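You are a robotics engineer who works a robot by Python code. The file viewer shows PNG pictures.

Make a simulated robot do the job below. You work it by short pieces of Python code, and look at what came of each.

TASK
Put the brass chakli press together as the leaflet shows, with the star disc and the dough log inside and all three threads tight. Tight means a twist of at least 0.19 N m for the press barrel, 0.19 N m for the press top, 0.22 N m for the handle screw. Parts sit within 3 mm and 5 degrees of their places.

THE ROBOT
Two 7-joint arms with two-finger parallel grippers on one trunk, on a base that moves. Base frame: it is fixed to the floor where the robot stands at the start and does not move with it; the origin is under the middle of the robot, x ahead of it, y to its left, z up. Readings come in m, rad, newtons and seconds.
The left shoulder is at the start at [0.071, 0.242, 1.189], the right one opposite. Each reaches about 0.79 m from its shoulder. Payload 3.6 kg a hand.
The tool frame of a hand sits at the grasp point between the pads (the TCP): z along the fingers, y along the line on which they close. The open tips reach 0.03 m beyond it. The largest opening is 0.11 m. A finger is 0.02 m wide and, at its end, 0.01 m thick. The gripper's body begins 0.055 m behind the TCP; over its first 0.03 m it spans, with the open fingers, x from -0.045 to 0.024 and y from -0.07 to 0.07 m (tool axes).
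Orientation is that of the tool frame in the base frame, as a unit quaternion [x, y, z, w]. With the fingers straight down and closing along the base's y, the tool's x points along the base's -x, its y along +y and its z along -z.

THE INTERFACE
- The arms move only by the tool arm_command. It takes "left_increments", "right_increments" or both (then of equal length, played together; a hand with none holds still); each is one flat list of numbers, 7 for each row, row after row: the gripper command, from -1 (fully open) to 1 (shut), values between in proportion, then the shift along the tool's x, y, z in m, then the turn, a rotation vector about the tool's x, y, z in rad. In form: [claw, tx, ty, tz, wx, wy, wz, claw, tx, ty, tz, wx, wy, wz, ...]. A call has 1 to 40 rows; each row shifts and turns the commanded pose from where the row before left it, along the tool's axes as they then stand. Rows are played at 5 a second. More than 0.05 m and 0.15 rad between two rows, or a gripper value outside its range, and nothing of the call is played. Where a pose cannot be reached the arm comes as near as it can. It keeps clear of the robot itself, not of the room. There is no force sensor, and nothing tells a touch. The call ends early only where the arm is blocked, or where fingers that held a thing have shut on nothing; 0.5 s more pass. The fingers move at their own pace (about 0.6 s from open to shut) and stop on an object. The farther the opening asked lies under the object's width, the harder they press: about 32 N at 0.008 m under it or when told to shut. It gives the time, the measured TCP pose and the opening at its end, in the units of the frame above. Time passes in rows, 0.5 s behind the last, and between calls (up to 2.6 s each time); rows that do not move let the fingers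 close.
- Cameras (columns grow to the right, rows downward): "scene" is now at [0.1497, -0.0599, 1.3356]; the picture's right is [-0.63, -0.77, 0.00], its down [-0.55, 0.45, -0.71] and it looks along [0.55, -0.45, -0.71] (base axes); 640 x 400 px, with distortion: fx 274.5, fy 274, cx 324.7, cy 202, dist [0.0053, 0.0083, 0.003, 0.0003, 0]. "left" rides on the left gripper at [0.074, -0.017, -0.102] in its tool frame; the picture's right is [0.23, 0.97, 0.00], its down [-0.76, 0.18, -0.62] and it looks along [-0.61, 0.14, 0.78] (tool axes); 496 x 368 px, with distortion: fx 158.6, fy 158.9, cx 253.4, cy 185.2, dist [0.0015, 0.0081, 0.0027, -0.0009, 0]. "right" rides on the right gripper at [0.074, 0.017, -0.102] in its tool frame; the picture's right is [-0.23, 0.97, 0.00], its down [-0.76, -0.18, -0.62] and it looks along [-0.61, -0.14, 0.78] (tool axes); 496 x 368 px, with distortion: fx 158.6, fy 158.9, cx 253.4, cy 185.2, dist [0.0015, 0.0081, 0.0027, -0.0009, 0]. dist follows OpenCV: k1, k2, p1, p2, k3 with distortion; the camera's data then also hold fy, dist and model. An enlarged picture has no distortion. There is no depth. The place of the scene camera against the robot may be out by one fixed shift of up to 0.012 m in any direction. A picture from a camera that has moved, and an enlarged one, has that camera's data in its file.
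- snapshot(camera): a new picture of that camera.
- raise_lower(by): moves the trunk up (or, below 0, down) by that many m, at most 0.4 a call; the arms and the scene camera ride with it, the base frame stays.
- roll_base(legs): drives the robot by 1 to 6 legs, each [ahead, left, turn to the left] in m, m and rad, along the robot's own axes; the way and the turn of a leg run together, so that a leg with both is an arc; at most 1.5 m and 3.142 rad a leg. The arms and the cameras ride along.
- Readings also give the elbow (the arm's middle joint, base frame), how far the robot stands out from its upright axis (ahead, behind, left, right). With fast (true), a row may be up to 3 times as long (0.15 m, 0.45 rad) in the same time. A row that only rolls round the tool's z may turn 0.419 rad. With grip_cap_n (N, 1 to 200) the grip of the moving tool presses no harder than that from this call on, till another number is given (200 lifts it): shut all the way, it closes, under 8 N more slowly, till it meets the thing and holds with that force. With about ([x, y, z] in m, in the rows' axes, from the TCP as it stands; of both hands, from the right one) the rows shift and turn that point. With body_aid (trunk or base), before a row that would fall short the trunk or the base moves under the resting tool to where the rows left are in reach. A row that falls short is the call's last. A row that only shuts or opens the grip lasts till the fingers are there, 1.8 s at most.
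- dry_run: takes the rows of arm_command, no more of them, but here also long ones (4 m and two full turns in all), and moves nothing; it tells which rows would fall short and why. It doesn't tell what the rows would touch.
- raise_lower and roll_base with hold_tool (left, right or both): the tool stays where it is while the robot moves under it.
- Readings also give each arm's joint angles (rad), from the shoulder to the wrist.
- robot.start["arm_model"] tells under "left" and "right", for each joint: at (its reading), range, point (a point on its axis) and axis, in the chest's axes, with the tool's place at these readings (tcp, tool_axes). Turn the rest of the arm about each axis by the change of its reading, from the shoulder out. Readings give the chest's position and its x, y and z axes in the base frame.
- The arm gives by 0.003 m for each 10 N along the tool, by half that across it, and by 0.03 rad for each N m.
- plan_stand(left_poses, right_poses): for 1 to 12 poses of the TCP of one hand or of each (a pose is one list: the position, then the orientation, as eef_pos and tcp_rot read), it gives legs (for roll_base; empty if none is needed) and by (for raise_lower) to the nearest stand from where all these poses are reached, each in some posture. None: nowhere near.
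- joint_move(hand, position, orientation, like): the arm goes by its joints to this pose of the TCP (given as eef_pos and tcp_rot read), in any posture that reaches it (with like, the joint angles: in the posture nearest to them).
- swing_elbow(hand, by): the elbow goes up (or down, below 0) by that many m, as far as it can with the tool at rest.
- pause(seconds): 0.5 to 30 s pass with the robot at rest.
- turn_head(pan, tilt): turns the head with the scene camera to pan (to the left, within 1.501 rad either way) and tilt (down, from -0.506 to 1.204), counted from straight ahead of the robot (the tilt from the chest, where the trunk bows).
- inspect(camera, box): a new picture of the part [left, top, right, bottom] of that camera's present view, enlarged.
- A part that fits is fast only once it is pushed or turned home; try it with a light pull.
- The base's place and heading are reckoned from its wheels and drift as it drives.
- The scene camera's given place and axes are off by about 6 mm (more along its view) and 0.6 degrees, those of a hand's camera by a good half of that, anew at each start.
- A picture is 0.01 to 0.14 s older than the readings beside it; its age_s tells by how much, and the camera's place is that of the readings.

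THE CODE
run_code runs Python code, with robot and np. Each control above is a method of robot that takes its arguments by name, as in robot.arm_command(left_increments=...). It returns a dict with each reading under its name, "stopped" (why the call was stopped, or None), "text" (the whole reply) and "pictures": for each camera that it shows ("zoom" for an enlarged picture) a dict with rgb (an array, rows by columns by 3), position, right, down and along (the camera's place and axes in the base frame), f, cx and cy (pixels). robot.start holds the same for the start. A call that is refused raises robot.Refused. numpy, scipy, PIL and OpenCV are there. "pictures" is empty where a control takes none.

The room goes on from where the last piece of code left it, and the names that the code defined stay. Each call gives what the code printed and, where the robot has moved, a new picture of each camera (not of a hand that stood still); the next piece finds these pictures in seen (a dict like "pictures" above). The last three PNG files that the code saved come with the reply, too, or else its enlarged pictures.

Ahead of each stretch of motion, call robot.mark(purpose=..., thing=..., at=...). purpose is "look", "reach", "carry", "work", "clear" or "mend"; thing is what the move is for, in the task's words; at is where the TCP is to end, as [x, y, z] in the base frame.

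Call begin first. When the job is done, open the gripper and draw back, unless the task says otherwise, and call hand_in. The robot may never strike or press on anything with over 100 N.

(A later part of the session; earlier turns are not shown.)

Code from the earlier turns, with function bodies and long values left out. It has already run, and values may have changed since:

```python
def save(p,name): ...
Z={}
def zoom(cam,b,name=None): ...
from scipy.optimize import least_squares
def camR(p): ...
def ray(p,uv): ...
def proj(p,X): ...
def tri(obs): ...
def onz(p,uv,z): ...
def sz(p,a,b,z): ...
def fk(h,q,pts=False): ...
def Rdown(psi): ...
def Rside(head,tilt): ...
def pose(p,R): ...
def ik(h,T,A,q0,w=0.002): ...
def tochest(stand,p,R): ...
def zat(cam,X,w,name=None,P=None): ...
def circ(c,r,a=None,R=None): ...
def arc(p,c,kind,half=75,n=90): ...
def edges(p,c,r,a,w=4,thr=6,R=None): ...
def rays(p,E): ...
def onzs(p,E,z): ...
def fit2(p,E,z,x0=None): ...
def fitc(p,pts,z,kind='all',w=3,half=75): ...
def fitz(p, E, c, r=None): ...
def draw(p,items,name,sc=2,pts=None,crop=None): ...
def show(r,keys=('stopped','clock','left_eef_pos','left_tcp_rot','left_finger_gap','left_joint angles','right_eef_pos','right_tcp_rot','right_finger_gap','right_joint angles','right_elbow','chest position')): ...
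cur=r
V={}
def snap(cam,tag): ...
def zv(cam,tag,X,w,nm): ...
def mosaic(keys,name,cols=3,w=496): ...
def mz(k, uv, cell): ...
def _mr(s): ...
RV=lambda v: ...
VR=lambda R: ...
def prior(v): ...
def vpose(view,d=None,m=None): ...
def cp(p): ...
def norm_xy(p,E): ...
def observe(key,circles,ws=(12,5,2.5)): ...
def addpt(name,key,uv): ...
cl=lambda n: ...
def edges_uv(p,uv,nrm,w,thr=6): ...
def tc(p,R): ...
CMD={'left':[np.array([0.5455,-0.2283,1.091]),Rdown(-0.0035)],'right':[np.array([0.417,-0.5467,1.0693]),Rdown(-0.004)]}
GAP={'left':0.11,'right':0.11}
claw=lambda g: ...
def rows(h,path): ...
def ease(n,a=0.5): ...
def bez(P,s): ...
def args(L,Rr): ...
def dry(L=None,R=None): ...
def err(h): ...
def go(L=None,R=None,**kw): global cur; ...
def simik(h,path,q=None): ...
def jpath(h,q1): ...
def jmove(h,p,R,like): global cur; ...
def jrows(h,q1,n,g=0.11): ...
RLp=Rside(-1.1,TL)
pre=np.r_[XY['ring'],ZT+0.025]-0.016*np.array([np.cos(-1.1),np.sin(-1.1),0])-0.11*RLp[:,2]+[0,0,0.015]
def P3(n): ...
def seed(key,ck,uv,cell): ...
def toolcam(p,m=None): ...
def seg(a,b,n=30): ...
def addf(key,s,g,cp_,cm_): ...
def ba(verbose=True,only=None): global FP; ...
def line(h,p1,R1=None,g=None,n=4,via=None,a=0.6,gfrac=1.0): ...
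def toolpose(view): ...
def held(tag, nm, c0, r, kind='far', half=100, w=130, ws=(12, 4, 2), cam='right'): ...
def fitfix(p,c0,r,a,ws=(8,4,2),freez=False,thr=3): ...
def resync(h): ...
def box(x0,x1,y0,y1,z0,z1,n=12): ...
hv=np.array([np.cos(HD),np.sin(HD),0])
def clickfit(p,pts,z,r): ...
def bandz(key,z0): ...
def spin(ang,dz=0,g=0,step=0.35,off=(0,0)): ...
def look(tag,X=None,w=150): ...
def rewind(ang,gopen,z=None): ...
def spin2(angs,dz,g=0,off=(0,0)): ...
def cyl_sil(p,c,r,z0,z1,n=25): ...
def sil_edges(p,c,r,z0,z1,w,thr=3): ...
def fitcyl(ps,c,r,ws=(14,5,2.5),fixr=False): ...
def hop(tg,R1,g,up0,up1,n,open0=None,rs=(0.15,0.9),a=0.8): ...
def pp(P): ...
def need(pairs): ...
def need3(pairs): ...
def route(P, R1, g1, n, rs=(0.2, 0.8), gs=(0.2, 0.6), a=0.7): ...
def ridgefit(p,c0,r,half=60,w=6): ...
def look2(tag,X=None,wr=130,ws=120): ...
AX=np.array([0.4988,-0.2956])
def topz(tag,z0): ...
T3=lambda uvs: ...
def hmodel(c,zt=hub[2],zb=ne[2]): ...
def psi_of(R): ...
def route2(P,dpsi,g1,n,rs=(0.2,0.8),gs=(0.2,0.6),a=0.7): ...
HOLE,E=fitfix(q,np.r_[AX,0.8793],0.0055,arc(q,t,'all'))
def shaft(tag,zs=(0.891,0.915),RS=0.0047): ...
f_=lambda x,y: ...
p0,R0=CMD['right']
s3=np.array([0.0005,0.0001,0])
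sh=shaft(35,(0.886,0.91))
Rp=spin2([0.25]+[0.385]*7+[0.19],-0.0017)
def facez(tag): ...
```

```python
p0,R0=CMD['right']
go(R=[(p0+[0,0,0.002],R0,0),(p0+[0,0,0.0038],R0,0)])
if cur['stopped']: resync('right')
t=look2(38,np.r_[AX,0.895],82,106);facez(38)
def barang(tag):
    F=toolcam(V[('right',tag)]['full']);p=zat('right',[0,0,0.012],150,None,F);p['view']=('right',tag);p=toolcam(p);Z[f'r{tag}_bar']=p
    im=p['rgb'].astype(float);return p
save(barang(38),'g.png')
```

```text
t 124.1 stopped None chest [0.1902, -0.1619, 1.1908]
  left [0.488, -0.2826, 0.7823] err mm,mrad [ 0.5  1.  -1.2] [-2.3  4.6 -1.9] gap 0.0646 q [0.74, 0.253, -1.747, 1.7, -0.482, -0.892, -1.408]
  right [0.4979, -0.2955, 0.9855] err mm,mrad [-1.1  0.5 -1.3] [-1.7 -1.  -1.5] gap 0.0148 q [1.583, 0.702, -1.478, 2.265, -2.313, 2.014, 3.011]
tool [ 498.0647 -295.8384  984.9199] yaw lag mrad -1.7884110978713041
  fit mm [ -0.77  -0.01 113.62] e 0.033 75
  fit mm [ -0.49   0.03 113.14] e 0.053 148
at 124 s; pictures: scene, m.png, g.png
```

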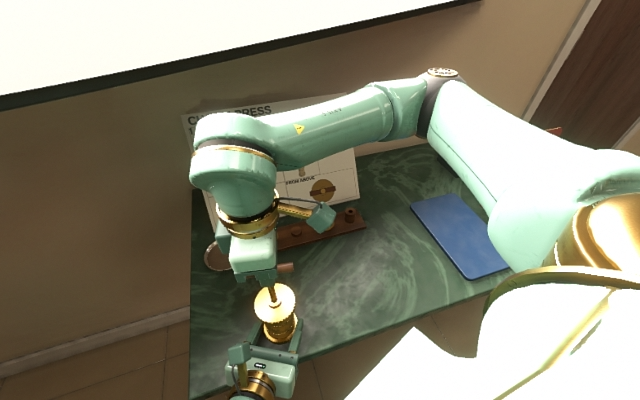

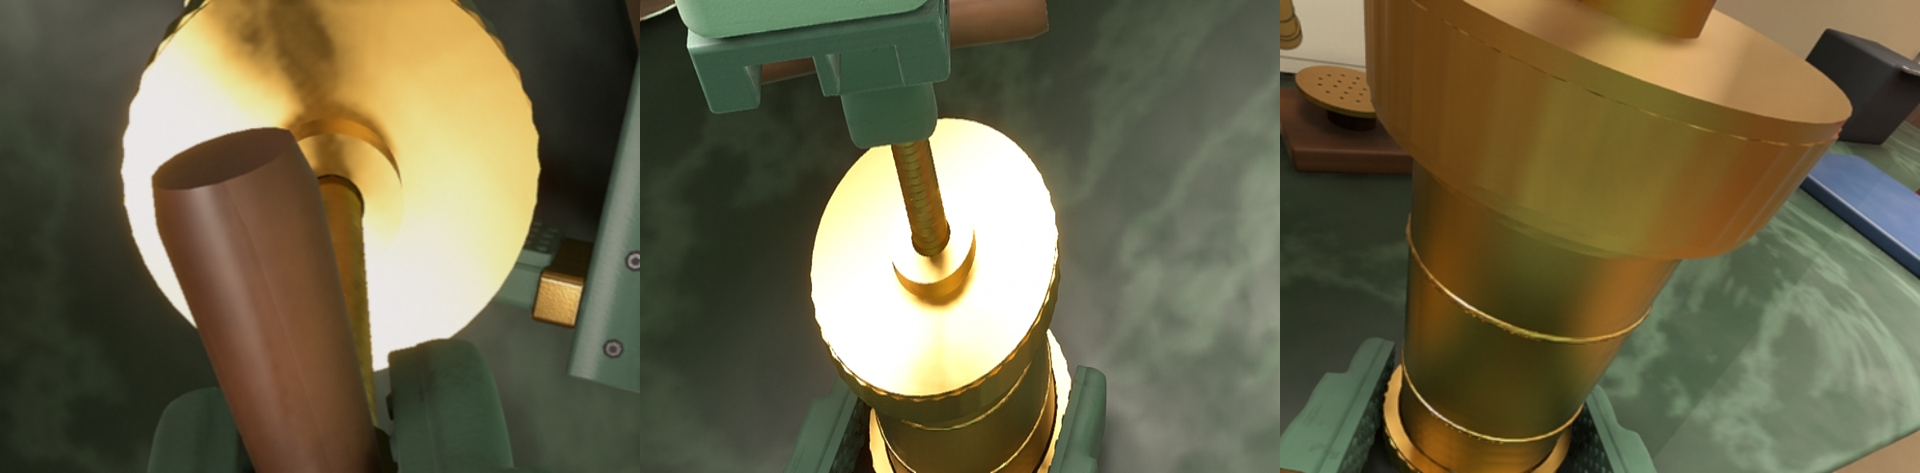

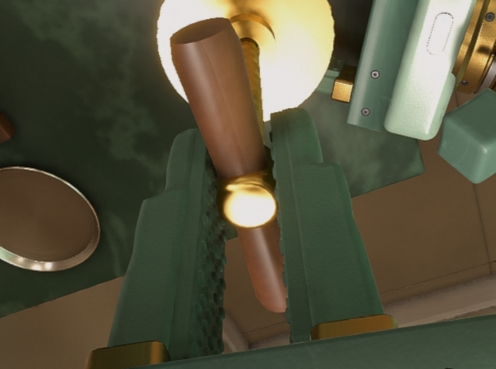

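```python
AX=np.array([0.499,-0.2957])
Rp=rewind(6.28,0.096,0.985)
if 'every row' in dry(R=Rp):
    go(R=Rp)
    if not cur['stopped'] and cur['right_finger_gap']<0.018:
        Rp=spin2([0.25]+[0.388]*15+[0.21],-0.0036)
        if 'every row' in dry(R=Rp): go(R=Rp)
if cur['stopped']: resync('right')
t=look2(39,np.r_[AX,0.895],82,106);facez(39)
```

```text
right_increments 18 max step 0.0 0.393
every row is in reach
t 129.5 stopped None chest [0.1911, -0.1608, 1.191]
  left [0.4879, -0.2826, 0.7823] err mm,mrad [ 0.4  1.  -1.2] [-1.8  4.4  0.7] gap 0.0646 q [0.74, 0.253, -1.747, 1.702, -0.48, -0.894, -1.41]
  right [0.4979, -0.2949, 0.9856] err mm,mrad [-1.1  0.8  0.6] [-0.8 -2.7  2.7] gap 0.0148 q [2.19, 0.583, -2.129, 2.269, -1.798, 1.309, -2.988]
right_increments 17 max step 0.0 0.388
every row is in reach
t 133.3 stopped None chest [0.1912, -0.1611, 1.1909]
  left [0.488, -0.2826, 0.7822] err mm,mrad [ 0.5  1.  -1.3] [-2.3  3.3 -0. ] gap 0.0646 q [0.74, 0.255, -1.747, 1.703, -0.483, -0.892, -1.408]
  right [0.4979, -0.2959, 0.9807] err mm,mrad [-1.1 -0.2 -0.7] [-4.5 -0.2 -1.5] gap 0.0147 q [1.566, 0.695, -1.466, 2.265, -2.335, 2.032, 3.002]
tool [ 497.676  -295.889   980.0491] yaw lag mrad -0.16750768461917157
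  fit mm [  1.19   0.36 108.75] e 0.106 71
  fit mm [  0.64   0.24 109.67] e 0.062 135
at 133 s; pictures: scene, right, m.png
```

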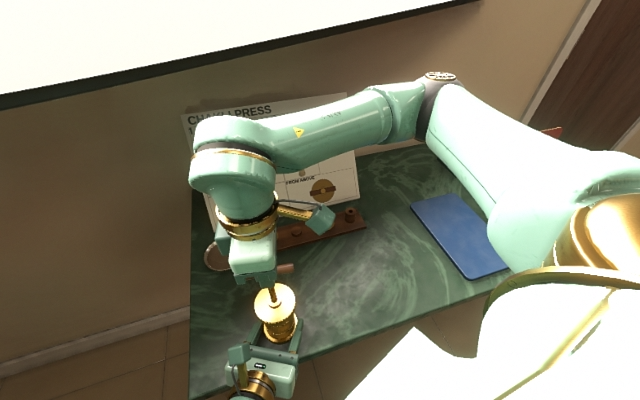

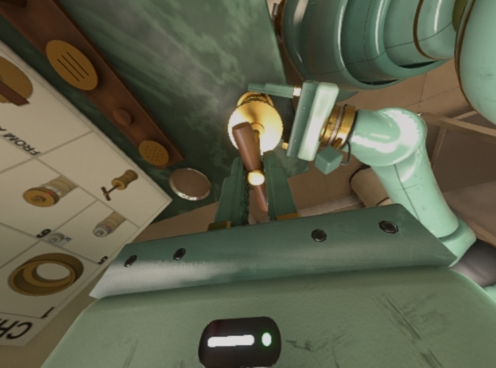

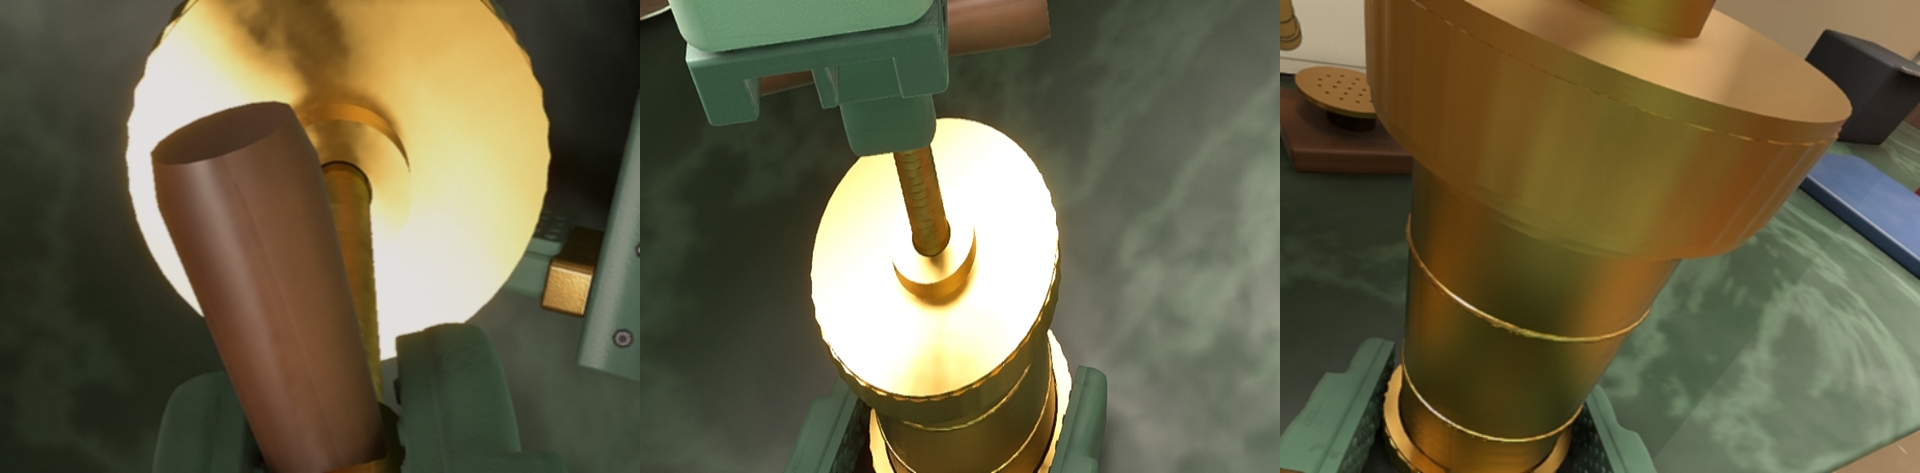

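```python
def tight():
    lr=err('right')[1][2];ll=err('left')[1][2];return bool(cur['stopped']) or (lr-ll)>14 or cur['right_finger_gap']>0.0162
Rp=rewind(6.28,0.096,0.9808)
if 'every row' in dry(R=Rp):
    go(R=Rp)
    if not cur['stopped'] and cur['right_finger_gap']<0.018:
        for angs in ([0.25]+[0.38]*8+[0.21],[0.25]+[0.33]*7+[0.22]):
            Rp=spin2(angs,-0.004*sum(angs)/6.283)
            if 'every row' not in dry(R=Rp): break
            go(R=Rp)
            if tight(): print('TIGHT');break
if cur['stopped']: resync('right')
t=look2(40,np.r_[AX,0.895],82,106);facez(40)
```

```text
right_increments 18 max step 0.0 0.393
every row is in reach
t 138.2 stopped None chest [0.1909, -0.161, 1.1912]
  left [0.4879, -0.2827, 0.7822] err mm,mrad [ 0.4  0.9 -1.3] [-2.5  2.9  1.1] gap 0.0646 q [0.74, 0.253, -1.747, 1.702, -0.483, -0.892, -1.408]
  right [0.499, -0.2945, 0.9801] err mm,mrad [ 0.   1.2 -0.7] [-2.7  0.8 -0. ] gap 0.0147 q [2.185, 0.576, -2.14, 2.264, -1.799, 1.3, -2.981]
right_increments 10 max step 0.0 0.38
every row is in reach
t 140.6 stopped None chest [0.1909, -0.161, 1.1911]
  left [0.488, -0.2827, 0.7822] err mm,mrad [ 0.5  0.9 -1.3] [-1.8  4.4  0.7] gap 0.0646 q [0.738, 0.253, -1.749, 1.696, -0.485, -0.888, -1.407]
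  right [0.4989, -0.2963, 0.9796] err mm,mrad [-0.1 -0.6  1. ] [ 1.9  0.6 -3. ] gap 0.0146 q [1.906, 0.674, -1.85, 2.26, -2.035, 1.62, 0.422]
right_increments 9 max step 0.0 0.33
every row is in reach
t 142.7 stopped None chest [0.1905, -0.1608, 1.1917]
  left [0.488, -0.2827, 0.7822] err mm,mrad [ 0.5  0.9 -1.3] [-2.3  3.3 -0. ] gap 0.0646 q [0.74, 0.253, -1.749, 1.7, -0.483, -0.892, -1.408]
  right [0.4986, -0.2949, 0.9773] err mm,mrad [-0.4  0.8  0.5] [-3.7  2.5 -3.2] gap 0.0146 q [1.555, 0.696, -1.473, 2.262, -2.342, 2.025, 3.004]
tool [ 498.5746 -295.5411  977.6449] yaw lag mrad -2.104250736130616
  fit mm [ -0.7   -0.01 106.34] e 0.027 64
  fit mm [ -0.39   0.04 105.87] e 0.051 138
at 143 s; pictures: scene, right, m.png
```

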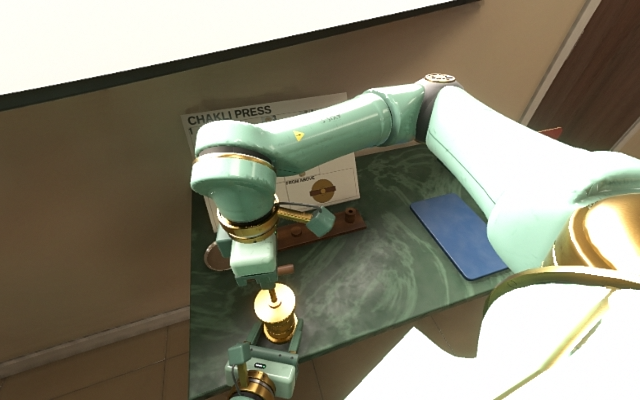

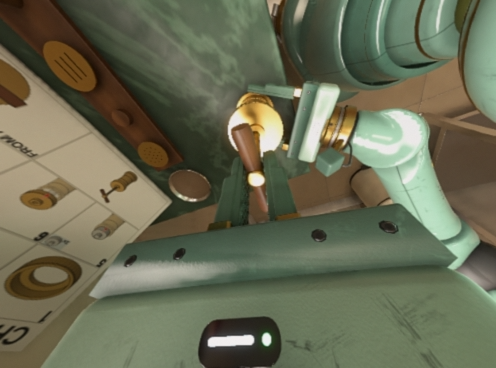

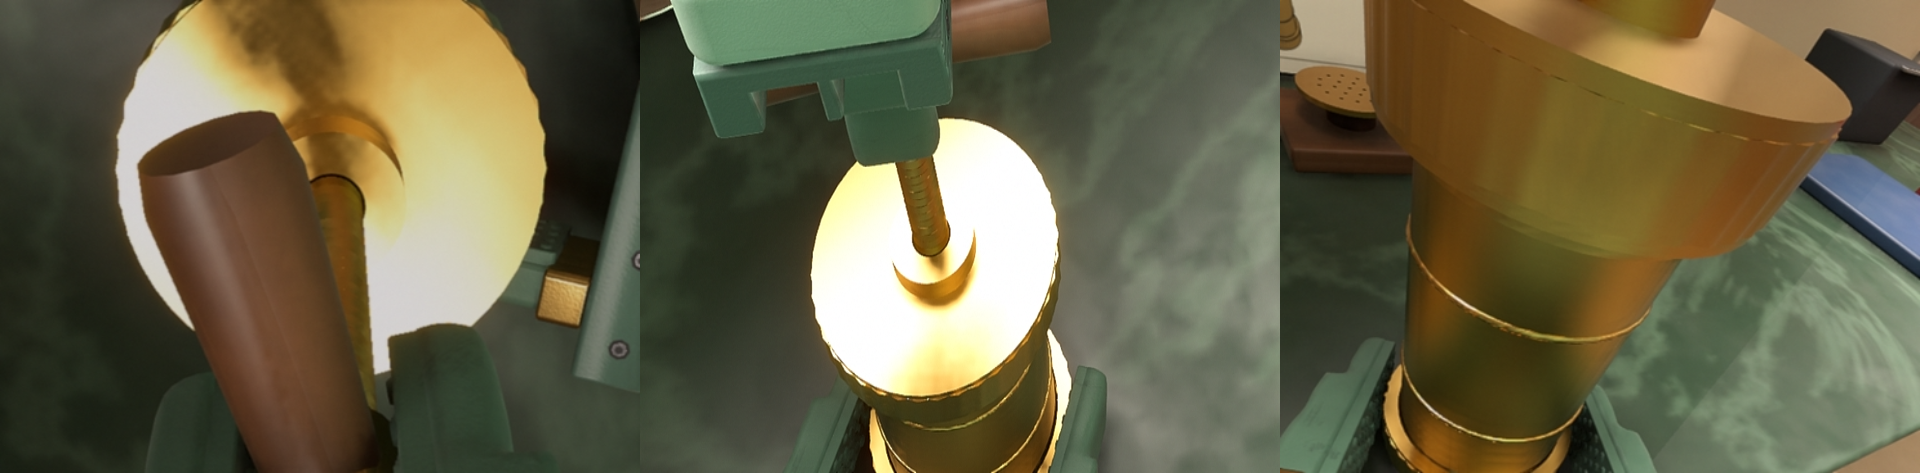

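```python
def barend(tag,uv,ax):
    p=toolcam(Z[f'r{tag}_p']);o,d=ray(p,(uv[0]*496/640,uv[1]*369/473))
    s=least_squares(lambda s:np.linalg.norm((o+s*d)[:2]-ax)-0.04,[0.11]).x;X=o+s*d;print(tag,X*1e3,'angle',np.arctan2(X[1]-ax[1],X[0]-ax[0]))
for tag,uv in [(35,(238,162)),(37,(222,159)),(39,(222,132)),(40,(208,143))]:
    F=toolcam(V[('right',tag)]['full']);im=F['rgb'].astype(float).sum(2)[165:195,243:270];m=im>620;yy,xx=np.nonzero(m);hubuv=(xx.mean()+243,yy.mean()+165)
    print('hub on x=0:',(lambda o,d:(o+d*(-o[0]/d[0]))*1e3)(*ray(F,hubuv)));barend(tag,uv,np.zeros(2))
# piston knob height, from the view with the fingers in the barrel
p=cp(Z['r23_p']);q=dict(Z['s24_press']);q['view']=('scene',17);q=cp(q)
b,_=fitfix(q,P3('press'),0.0299,arc(q,P3('press'),'far',90));Hh,W=q['rgb'].shape[:2]
print('knob',fitz(q,(np.array([(1536,214),(1570,180),(1595,210),(1561,247)])-[1280,0])*[W/640,Hh/473],np.r_[b[:2],0.865]))
```

```text
hub on x=0: [0.     0.2703 3.7273]
35 [39.9989  0.2963 10.4033] angle 0.007407250689648414
hub on x=0: [ 0.     -0.0463  4.5301]
37 [39.985  -1.0962 10.183 ] angle -0.027409401725293915
hub on x=0: [0.     0.0722 4.9973]
39 [39.9492 -2.016  13.9551] angle -0.05042245850149377
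hub on x=0: [ 0.     -0.1984  4.6153]
40 [39.926  -2.4322 11.4455] angle -0.06084155656628045
  fit mm [ 498.88 -295.38  867.  ] e 0.041 90
knob [0.864  0.0086]
at 143 s; pictures: none, as the robot has not moved
```

```python
Rp=rewind(6.28,0.096,0.9768)
if 'every row' in dry(R=Rp):
    go(R=Rp)
    if not cur['stopped'] and cur['right_finger_gap']<0.018:
        for angs in ([0.2,0.3,0.3,0.3,0.25,0.2],[0.15]*5,[0.15]*5,[0.15]*5,[0.15]*5,[0.15]*5):
            Rp=spin2(angs,-0.004*sum(angs)/6.283)
            go(R=Rp)
            if tight(): print('TIGHT');break
if cur['stopped']: resync('right')
t=look2(41,np.r_[AX,0.895],82,106);facez(41);save(barang(41),'g.png')
```

```text
right_increments 18 max step 0.0 0.393
every row is in reach
t 147.6 stopped None chest [0.1905, -0.1609, 1.1919]
  left [0.4879, -0.2827, 0.7822] err mm,mrad [ 0.4  0.9 -1.3] [-2.3  3.3 -0. ] gap 0.0646 q [0.738, 0.253, -1.747, 1.698, -0.485, -0.892, -1.407]
  right [0.4978, -0.2957, 0.9764] err mm,mrad [-1.2  0.  -0.4] [-1.9  3.5  2.7] gap 0.015 q [2.18, 0.569, -2.152, 2.262, -1.805, 1.285, -2.974]
t 149.2 stopped None chest [0.1903, -0.1608, 1.192]
  left [0.488, -0.2827, 0.7822] err mm,mrad [ 0.5  0.9 -1.3] [-1.8  4.4  0.7] gap 0.0646 q [0.74, 0.253, -1.747, 1.698, -0.483, -0.89, -1.407]
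  right [0.4983, -0.2957, 0.9766] err mm,mrad [-0.7  0.   0.8] [-1.4  2.5  0.4] gap 0.015 q [2.073, 0.618, -2.04, 2.26, -1.897, 1.414, -1.457]
t 150.5 stopped None chest [0.1906, -0.1607, 1.192]
  left [0.488, -0.2827, 0.7822] err mm,mrad [ 0.5  0.9 -1.3] [-1.8  4.4  0.7] gap 0.0646 q [0.74, 0.253, -1.749, 1.698, -0.482, -0.89, -1.408]
  right [0.4984, -0.2958, 0.9762] err mm,mrad [-0.6 -0.1  0.9] [ 1.2  1.6 -2. ] gap 0.015 q [2.005, 0.648, -1.967, 2.262, -1.957, 1.492, -0.733]
t 151.8 stopped None chest [0.1906, -0.1607, 1.1915]
  left [0.488, -0.2827, 0.7823] err mm,mrad [ 0.5  0.9 -1.2] [-2.7  3.5 -2.6] gap 0.0646 q [0.742, 0.253, -1.749, 1.702, -0.478, -0.892, -1.41]
  right [0.4982, -0.2953, 0.9758] err mm,mrad [-0.8  0.4  0.9] [ 2.8 -0.7  3.4] gap 0.015 q [1.951, 0.665, -1.908, 2.264, -2.002, 1.553, -0.007]
t 153.1 stopped None chest [0.1905, -0.1607, 1.1916]
  left [0.488, -0.2827, 0.7822] err mm,mrad [ 0.5  0.9 -1.3] [-3.8  4.  -1.1] gap 0.0646 q [0.742, 0.253, -1.749, 1.7, -0.482, -0.89, -1.408]
  right [0.4981, -0.2952, 0.9754] err mm,mrad [-0.9  0.5  1. ] [-0.4  2.   1.3] gap 0.015 q [1.866, 0.682, -1.817, 2.262, -2.072, 1.651, 0.705]
t 154.4 stopped None chest [0.1905, -0.1608, 1.1916]
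  left [0.488, -0.2827, 0.7822] err mm,mrad [ 0.5  0.9 -1.3] [-3.8  4.  -1.1] gap 0.0646 q [0.74, 0.253, -1.749, 1.7, -0.482, -0.89, -1.408]
  right [0.4993, -0.2958, 0.9757] err mm,mrad [ 0.3 -0.1  1.8] [0.  0.  2.9] gap 0.015 q [1.772, 0.696, -1.716, 2.26, -2.149, 1.758, 1.41]
t 155.7 stopped None chest [0.1917, -0.1601, 1.1901]
  left [0.488, -0.2828, 0.7823] err mm,mrad [ 0.5  0.8 -1.2] [-0.8  3.9 -0.8] gap 0.0646 q [0.74, 0.251, -1.749, 1.696, -0.483, -0.89, -1.408]
  right [0.499, -0.2961, 0.9753] err mm,mrad [ 0.  -0.4  1.9] [1.1 1.7 2.9] gap 0.015 q [1.682, 0.705, -1.627, 2.264, -2.224, 1.848, 2.114]
tool [ 498.6007 -296.1141  974.1898] yaw lag mrad 3.066344722355229
  fit mm [ -0.03  -0.22 102.89] e 0.022 66
  fit mm [  0.49  -0.12 102.22] e 0.073 135
at 156 s; pictures: scene, right, m.png, g.png
```

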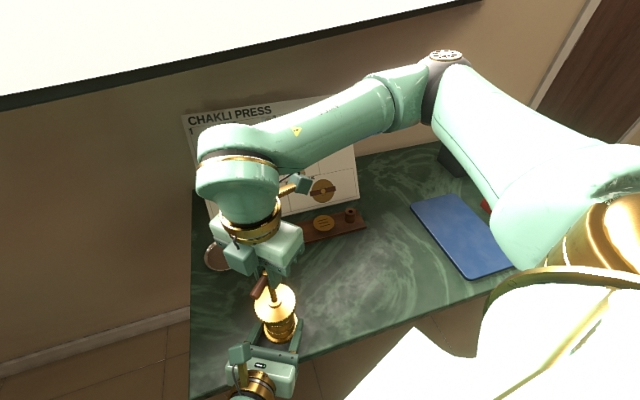

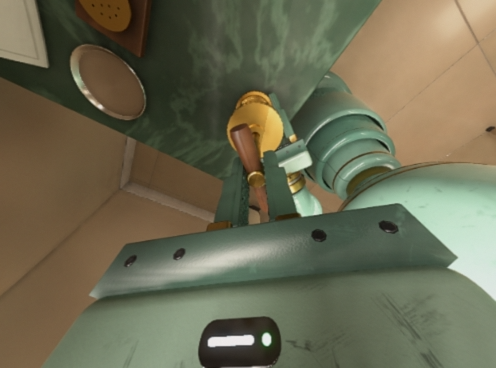

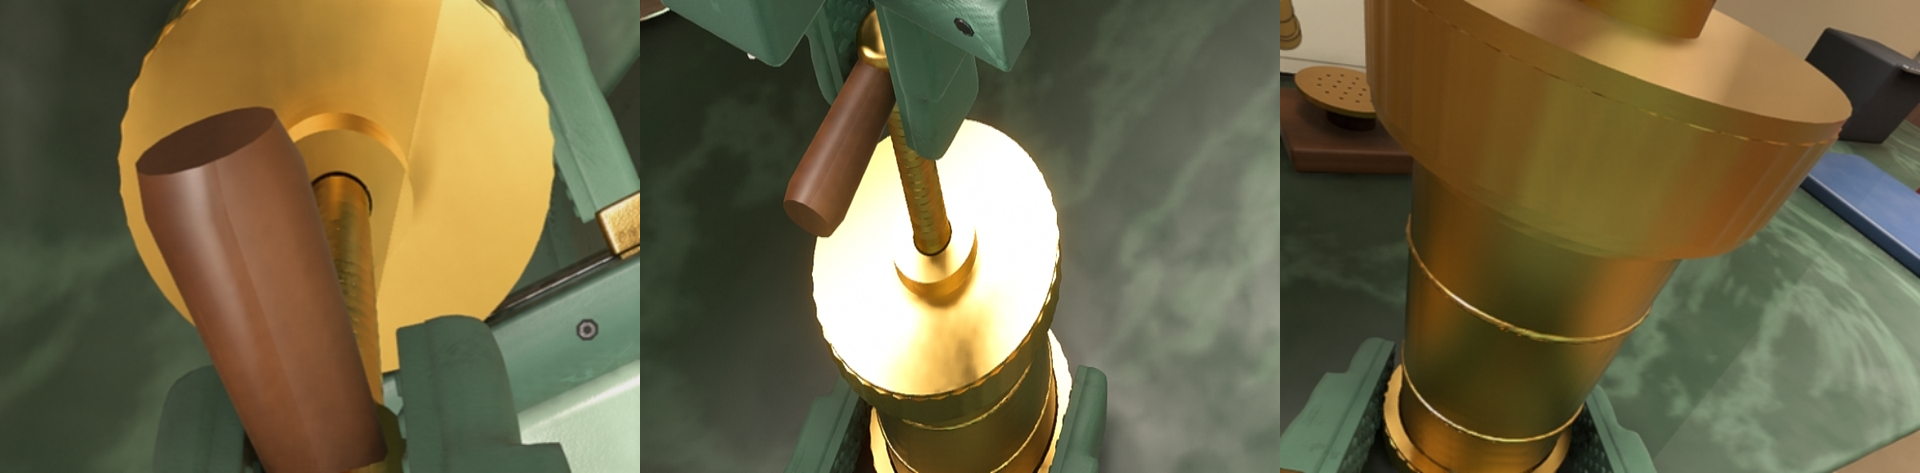

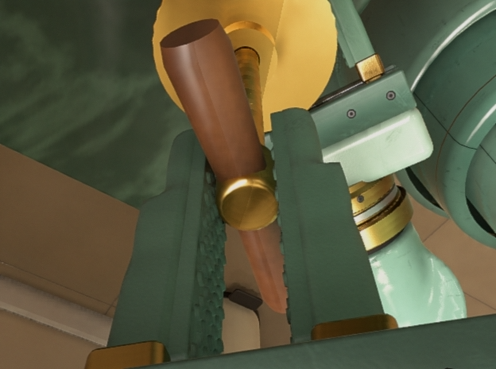

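```python
angs=[0.14]*7
go(R=spin2(angs,-0.0002));print(tight())
if cur['stopped']: resync('right')
t=look2(42,np.r_[AX,0.895],82,106);facez(42);save(barang(42),'g.png')
```

```text
t 157.4 stopped None chest [0.192, -0.1605, 1.1901]
  left [0.488, -0.2827, 0.7822] err mm,mrad [ 0.5  0.9 -1.3] [-3.   1.8  0.5] gap 0.0646 q [0.738, 0.253, -1.749, 1.698, -0.489, -0.89, -1.405]
  right [0.4981, -0.2954, 0.9733] err mm,mrad [-0.9  0.3  0.1] [-5.2 -2.9  4. ] gap 0.015 q [1.539, 0.695, -1.475, 2.264, -2.361, 2.025, 2.998]
False
tool [ 497.9017 -295.5382  973.3089] yaw lag mrad 3.2290993911935035
  fit mm [ -0.07   0.05 102.01] e 0.029 61
  fit mm [  0.07   0.06 101.86] e 0.063 128
at 157 s; pictures: scene, right, m.png, g.png
```

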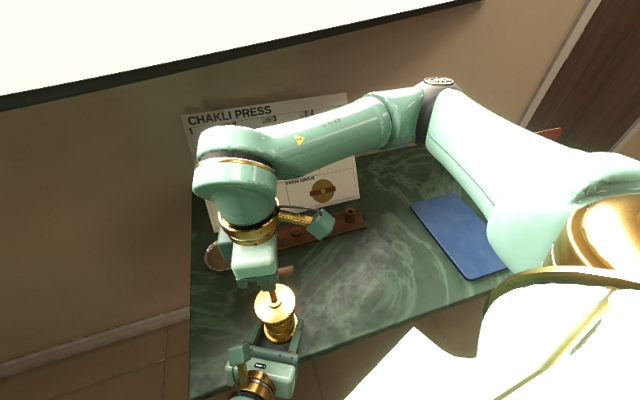

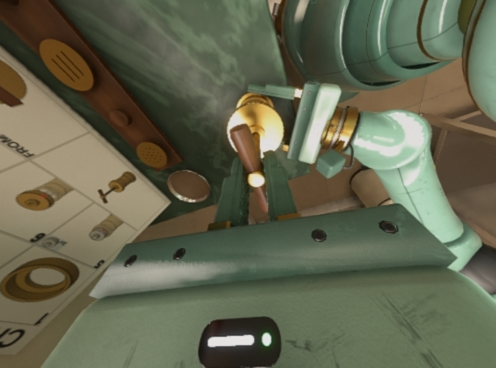

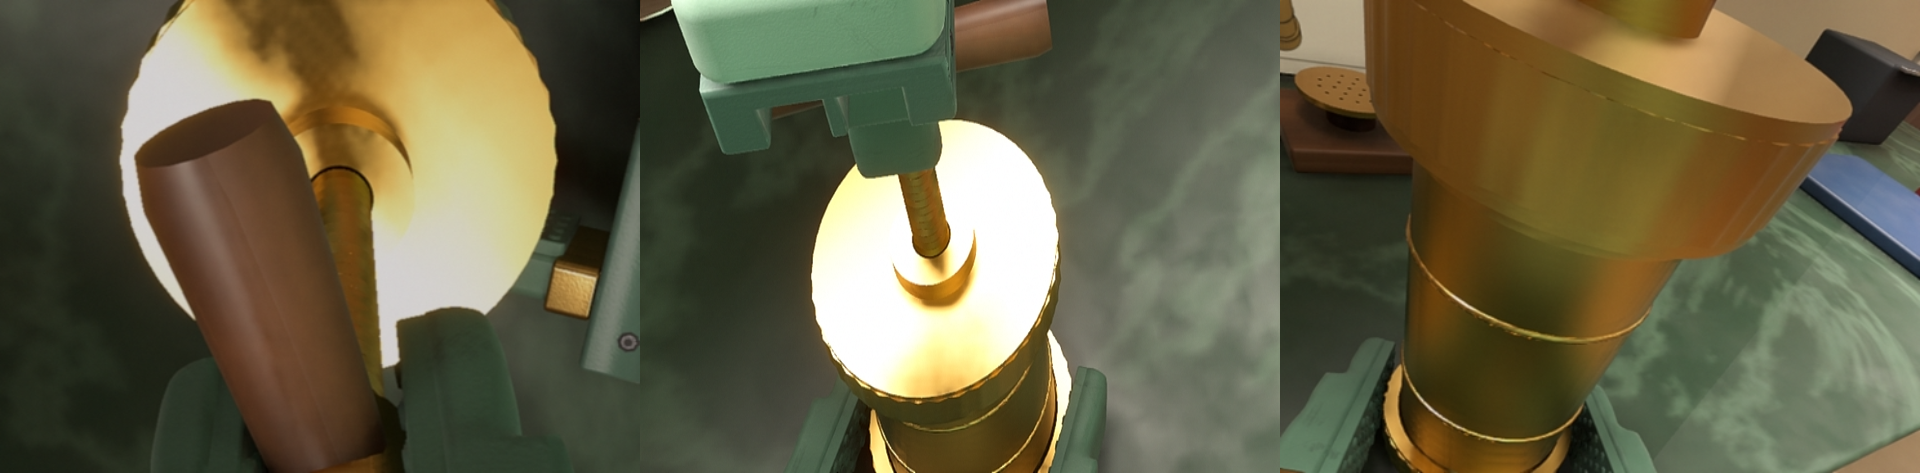

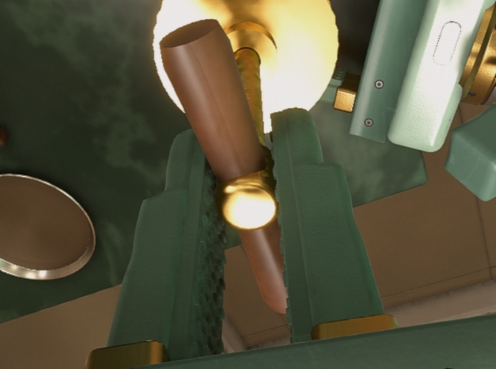

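```python
Rp=rewind(3.2,0.096,0.9732)
if 'every row' in dry(R=Rp):
    go(R=Rp)
    if not cur['stopped'] and cur['right_finger_gap']<0.018:
        for angs in ([0.13]*5,[0.15]*5,[0.15]*6,[0.15]*6):
            Rp=spin2(angs,-0.0036*sum(angs)/6.283)
            go(R=Rp)
            if tight(): print('TIGHT');break
if cur['stopped']: resync('right')
t=look2(43,np.r_[AX,0.895],82,106);facez(43);save(barang(43),'g.png')
```

```text
right_increments 10 max step 0.0 0.4
every row is in reach
t 160.7 stopped None chest [0.1906, -0.1604, 1.1923]
  left [0.488, -0.2827, 0.7822] err mm,mrad [ 0.5  0.9 -1.3] [-0.1  5.4 -1.3] gap 0.0646 q [0.738, 0.253, -1.749, 1.695, -0.487, -0.888, -1.405]
  right [0.4985, -0.2956, 0.9735] err mm,mrad [-0.5  0.1  0.3] [ 2.7 -0.7  5.6] gap 0.0149 q [1.936, 0.663, -1.902, 2.262, -2.018, 1.562, 0.021]
t 162.1 stopped None chest [0.1905, -0.1602, 1.1924]
  left [0.488, -0.2827, 0.7822] err mm,mrad [ 0.5  0.9 -1.3] [-2.7  3.5 -2.6] gap 0.0646 q [0.74, 0.253, -1.749, 1.695, -0.489, -0.885, -1.405]
  right [0.4988, -0.2954, 0.9751] err mm,mrad [-0.2  0.3  2.3] [ 0.4 -2.   4.7] gap 0.015 q [1.859, 0.681, -1.82, 2.26, -2.079, 1.648, 0.637]
t 163.4 stopped None chest [0.1907, -0.1602, 1.1912]
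  left [0.488, -0.2825, 0.7822] err mm,mrad [ 0.5  1.1 -1.3] [ -3.1   4.8 -16.5] gap 0.0646 q [0.749, 0.258, -1.754, 1.7, -0.489, -0.873, -1.408]
  right [0.4984, -0.2952, 0.975] err mm,mrad [-0.6  0.5  2.6] [-0.3 -2.  18.1] gap 0.0154 q [1.789, 0.693, -1.74, 2.265, -2.14, 1.733, 1.339]
TIGHT
tool [ 498.7341 -295.7286  973.1791] yaw lag mrad 19.513793734525862
  fit mm [ -0.19   0.07 101.88] e 0.021 29
  fit mm [  0.41   0.17 101.07] e 0.069 92
at 163 s; pictures: scene, right, m.png, g.png
```

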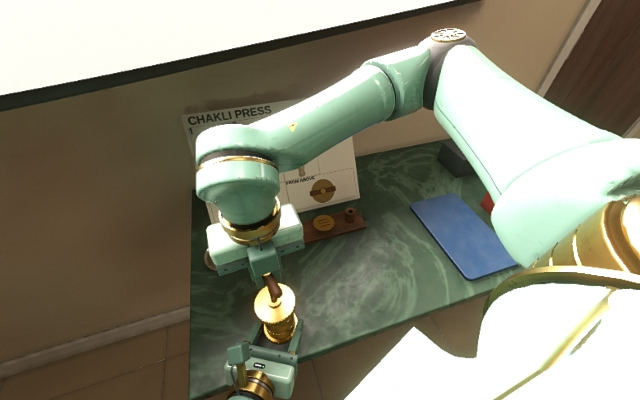

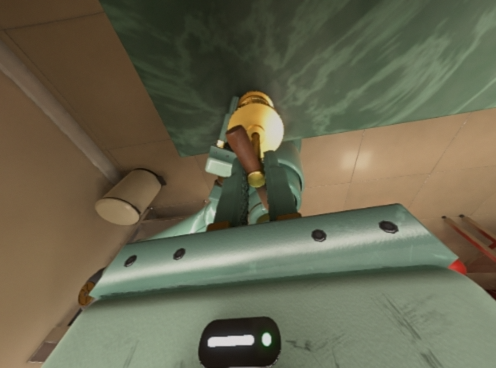

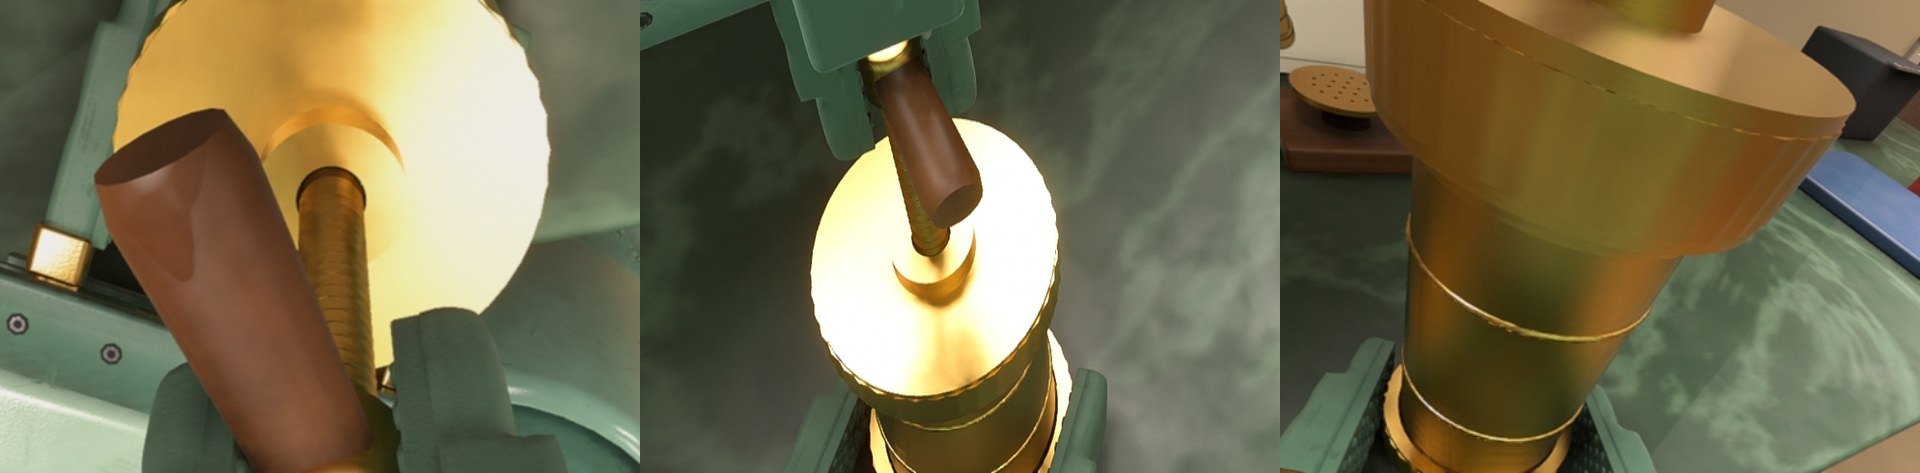

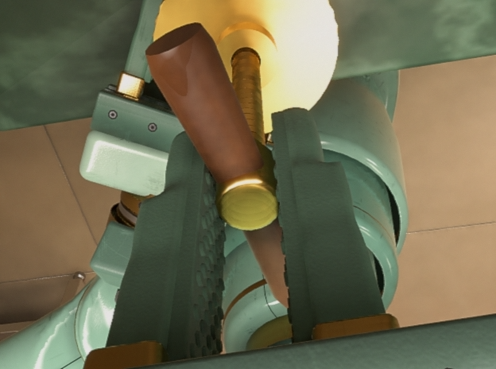

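```python
p0,R0=CMD['right'];tg=np.array([0.50,-0.44,1.07]);GAP['right']=0.05
Rp=[(p0,R0,0.05)]+route2([p0+[0,0,0.04],p0+[0,-0.03,0.075],tg],0,0.05,9,a=0.8)
if 'every row' in dry(R=Rp):
    robot.mark(purpose='clear',thing='handle screw',at=[float(v) for v in tg]);go(R=Rp)
    if not cur['stopped']:
        p0,R0=CMD['left'];GAP['left']=0.088
        Lp=[(p0,R0,0.088)]+line('left',pre,RLp,0.088,n=10,via=[p0-0.025*hv+[0,0,0.012],p0-0.06*hv+[0,0,0.03]],a=0.8)
        if 'every row' in dry(L=Lp):
            robot.mark(purpose='clear',thing='press ring',at=[float(v) for v in pre]);go(L=Lp)
for h in ['left','right','scene']: snap(h,44)
X=np.r_[AX,0.86];zv('left',44,X-[0,0,0.02],260,'p');zv('scene',44,X,150,'p');mosaic(['l44_p','s44_p'],'m',2,w=900)
p=zoom('scene',[170,85,450,260],'fin')
```

```text
right_increments 10 max step 0.032 0.0
every row is in reach
t 166.0 stopped None chest [0.1906, -0.1604, 1.1912]
  left [0.4879, -0.2827, 0.7822] err mm,mrad [ 0.4  0.9 -1.3] [-2.1  5.  -3. ] gap 0.0646 q [0.74, 0.253, -1.747, 1.7, -0.482, -0.892, -1.408]
  right [0.4996, -0.4407, 1.0712] err mm,mrad [-0.4 -0.7  1.2] [ 2.  -0.3  2. ] gap 0.0503 q [2.084, 1.201, -1.71, 2.297, -1.998, 2.0, 0.749]
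left_increments 11 max step 0.019 0.034
every row is in reach
t 168.8 stopped None chest [0.1909, -0.1602, 1.1912]
  left [0.442, -0.1943, 0.8596] err mm,mrad [ 0.4  0.4 -0.9] [-0.6  2.4 -1.9] gap 0.0876 q [1.0, 0.616, -1.895, 2.238, -0.201, -0.848, -1.642]
  right [0.4997, -0.4403, 1.0711] err mm,mrad [-0.3 -0.3  1.1] [0. 0. 0.] gap 0.0503 q [2.084, 1.199, -1.71, 2.297, -2.0, 2.002, 0.752]
at 169 s; pictures: scene, right, left, m.png, fin.png
```

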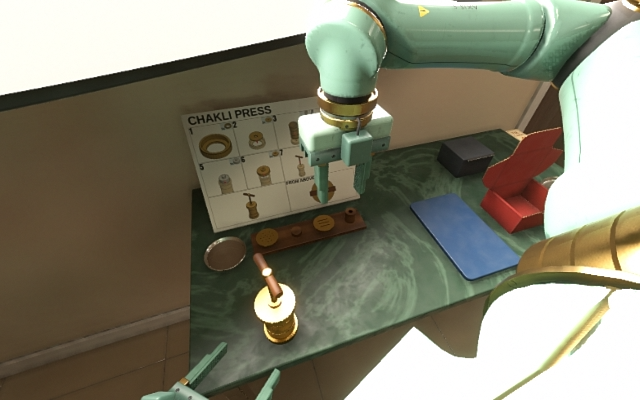

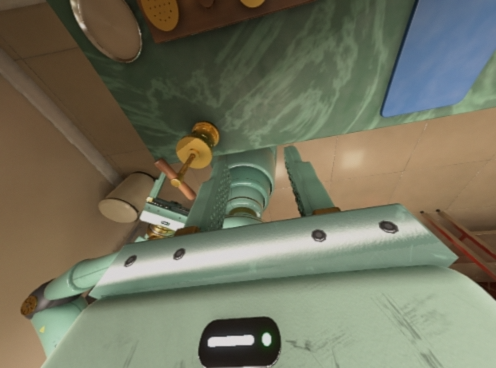

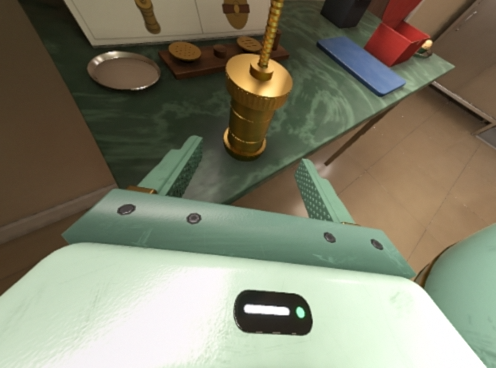

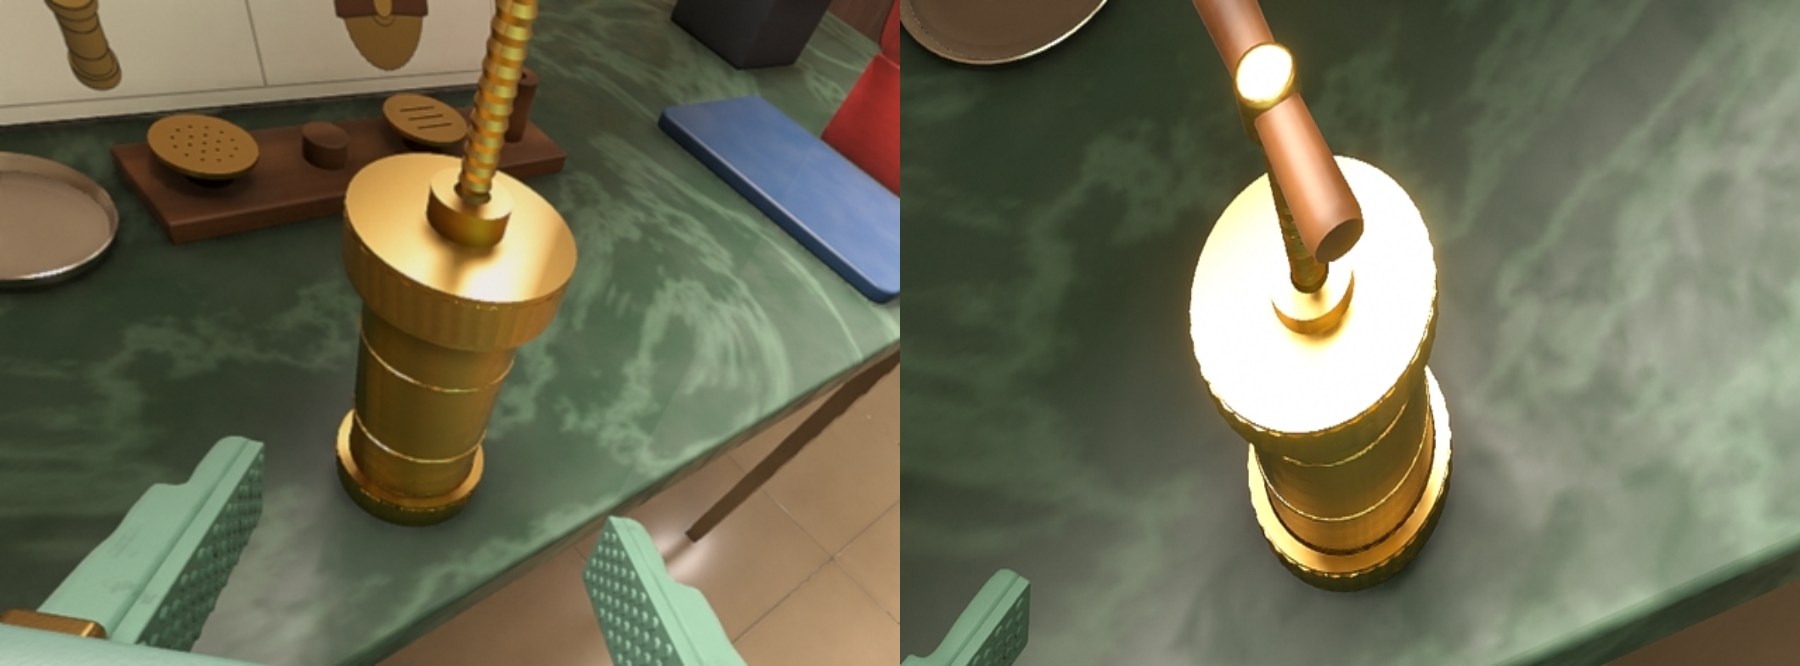

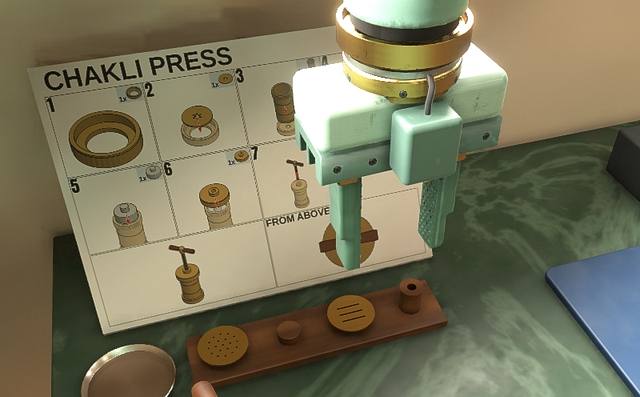

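Request:
hand_in()

```text
Handed in.
```

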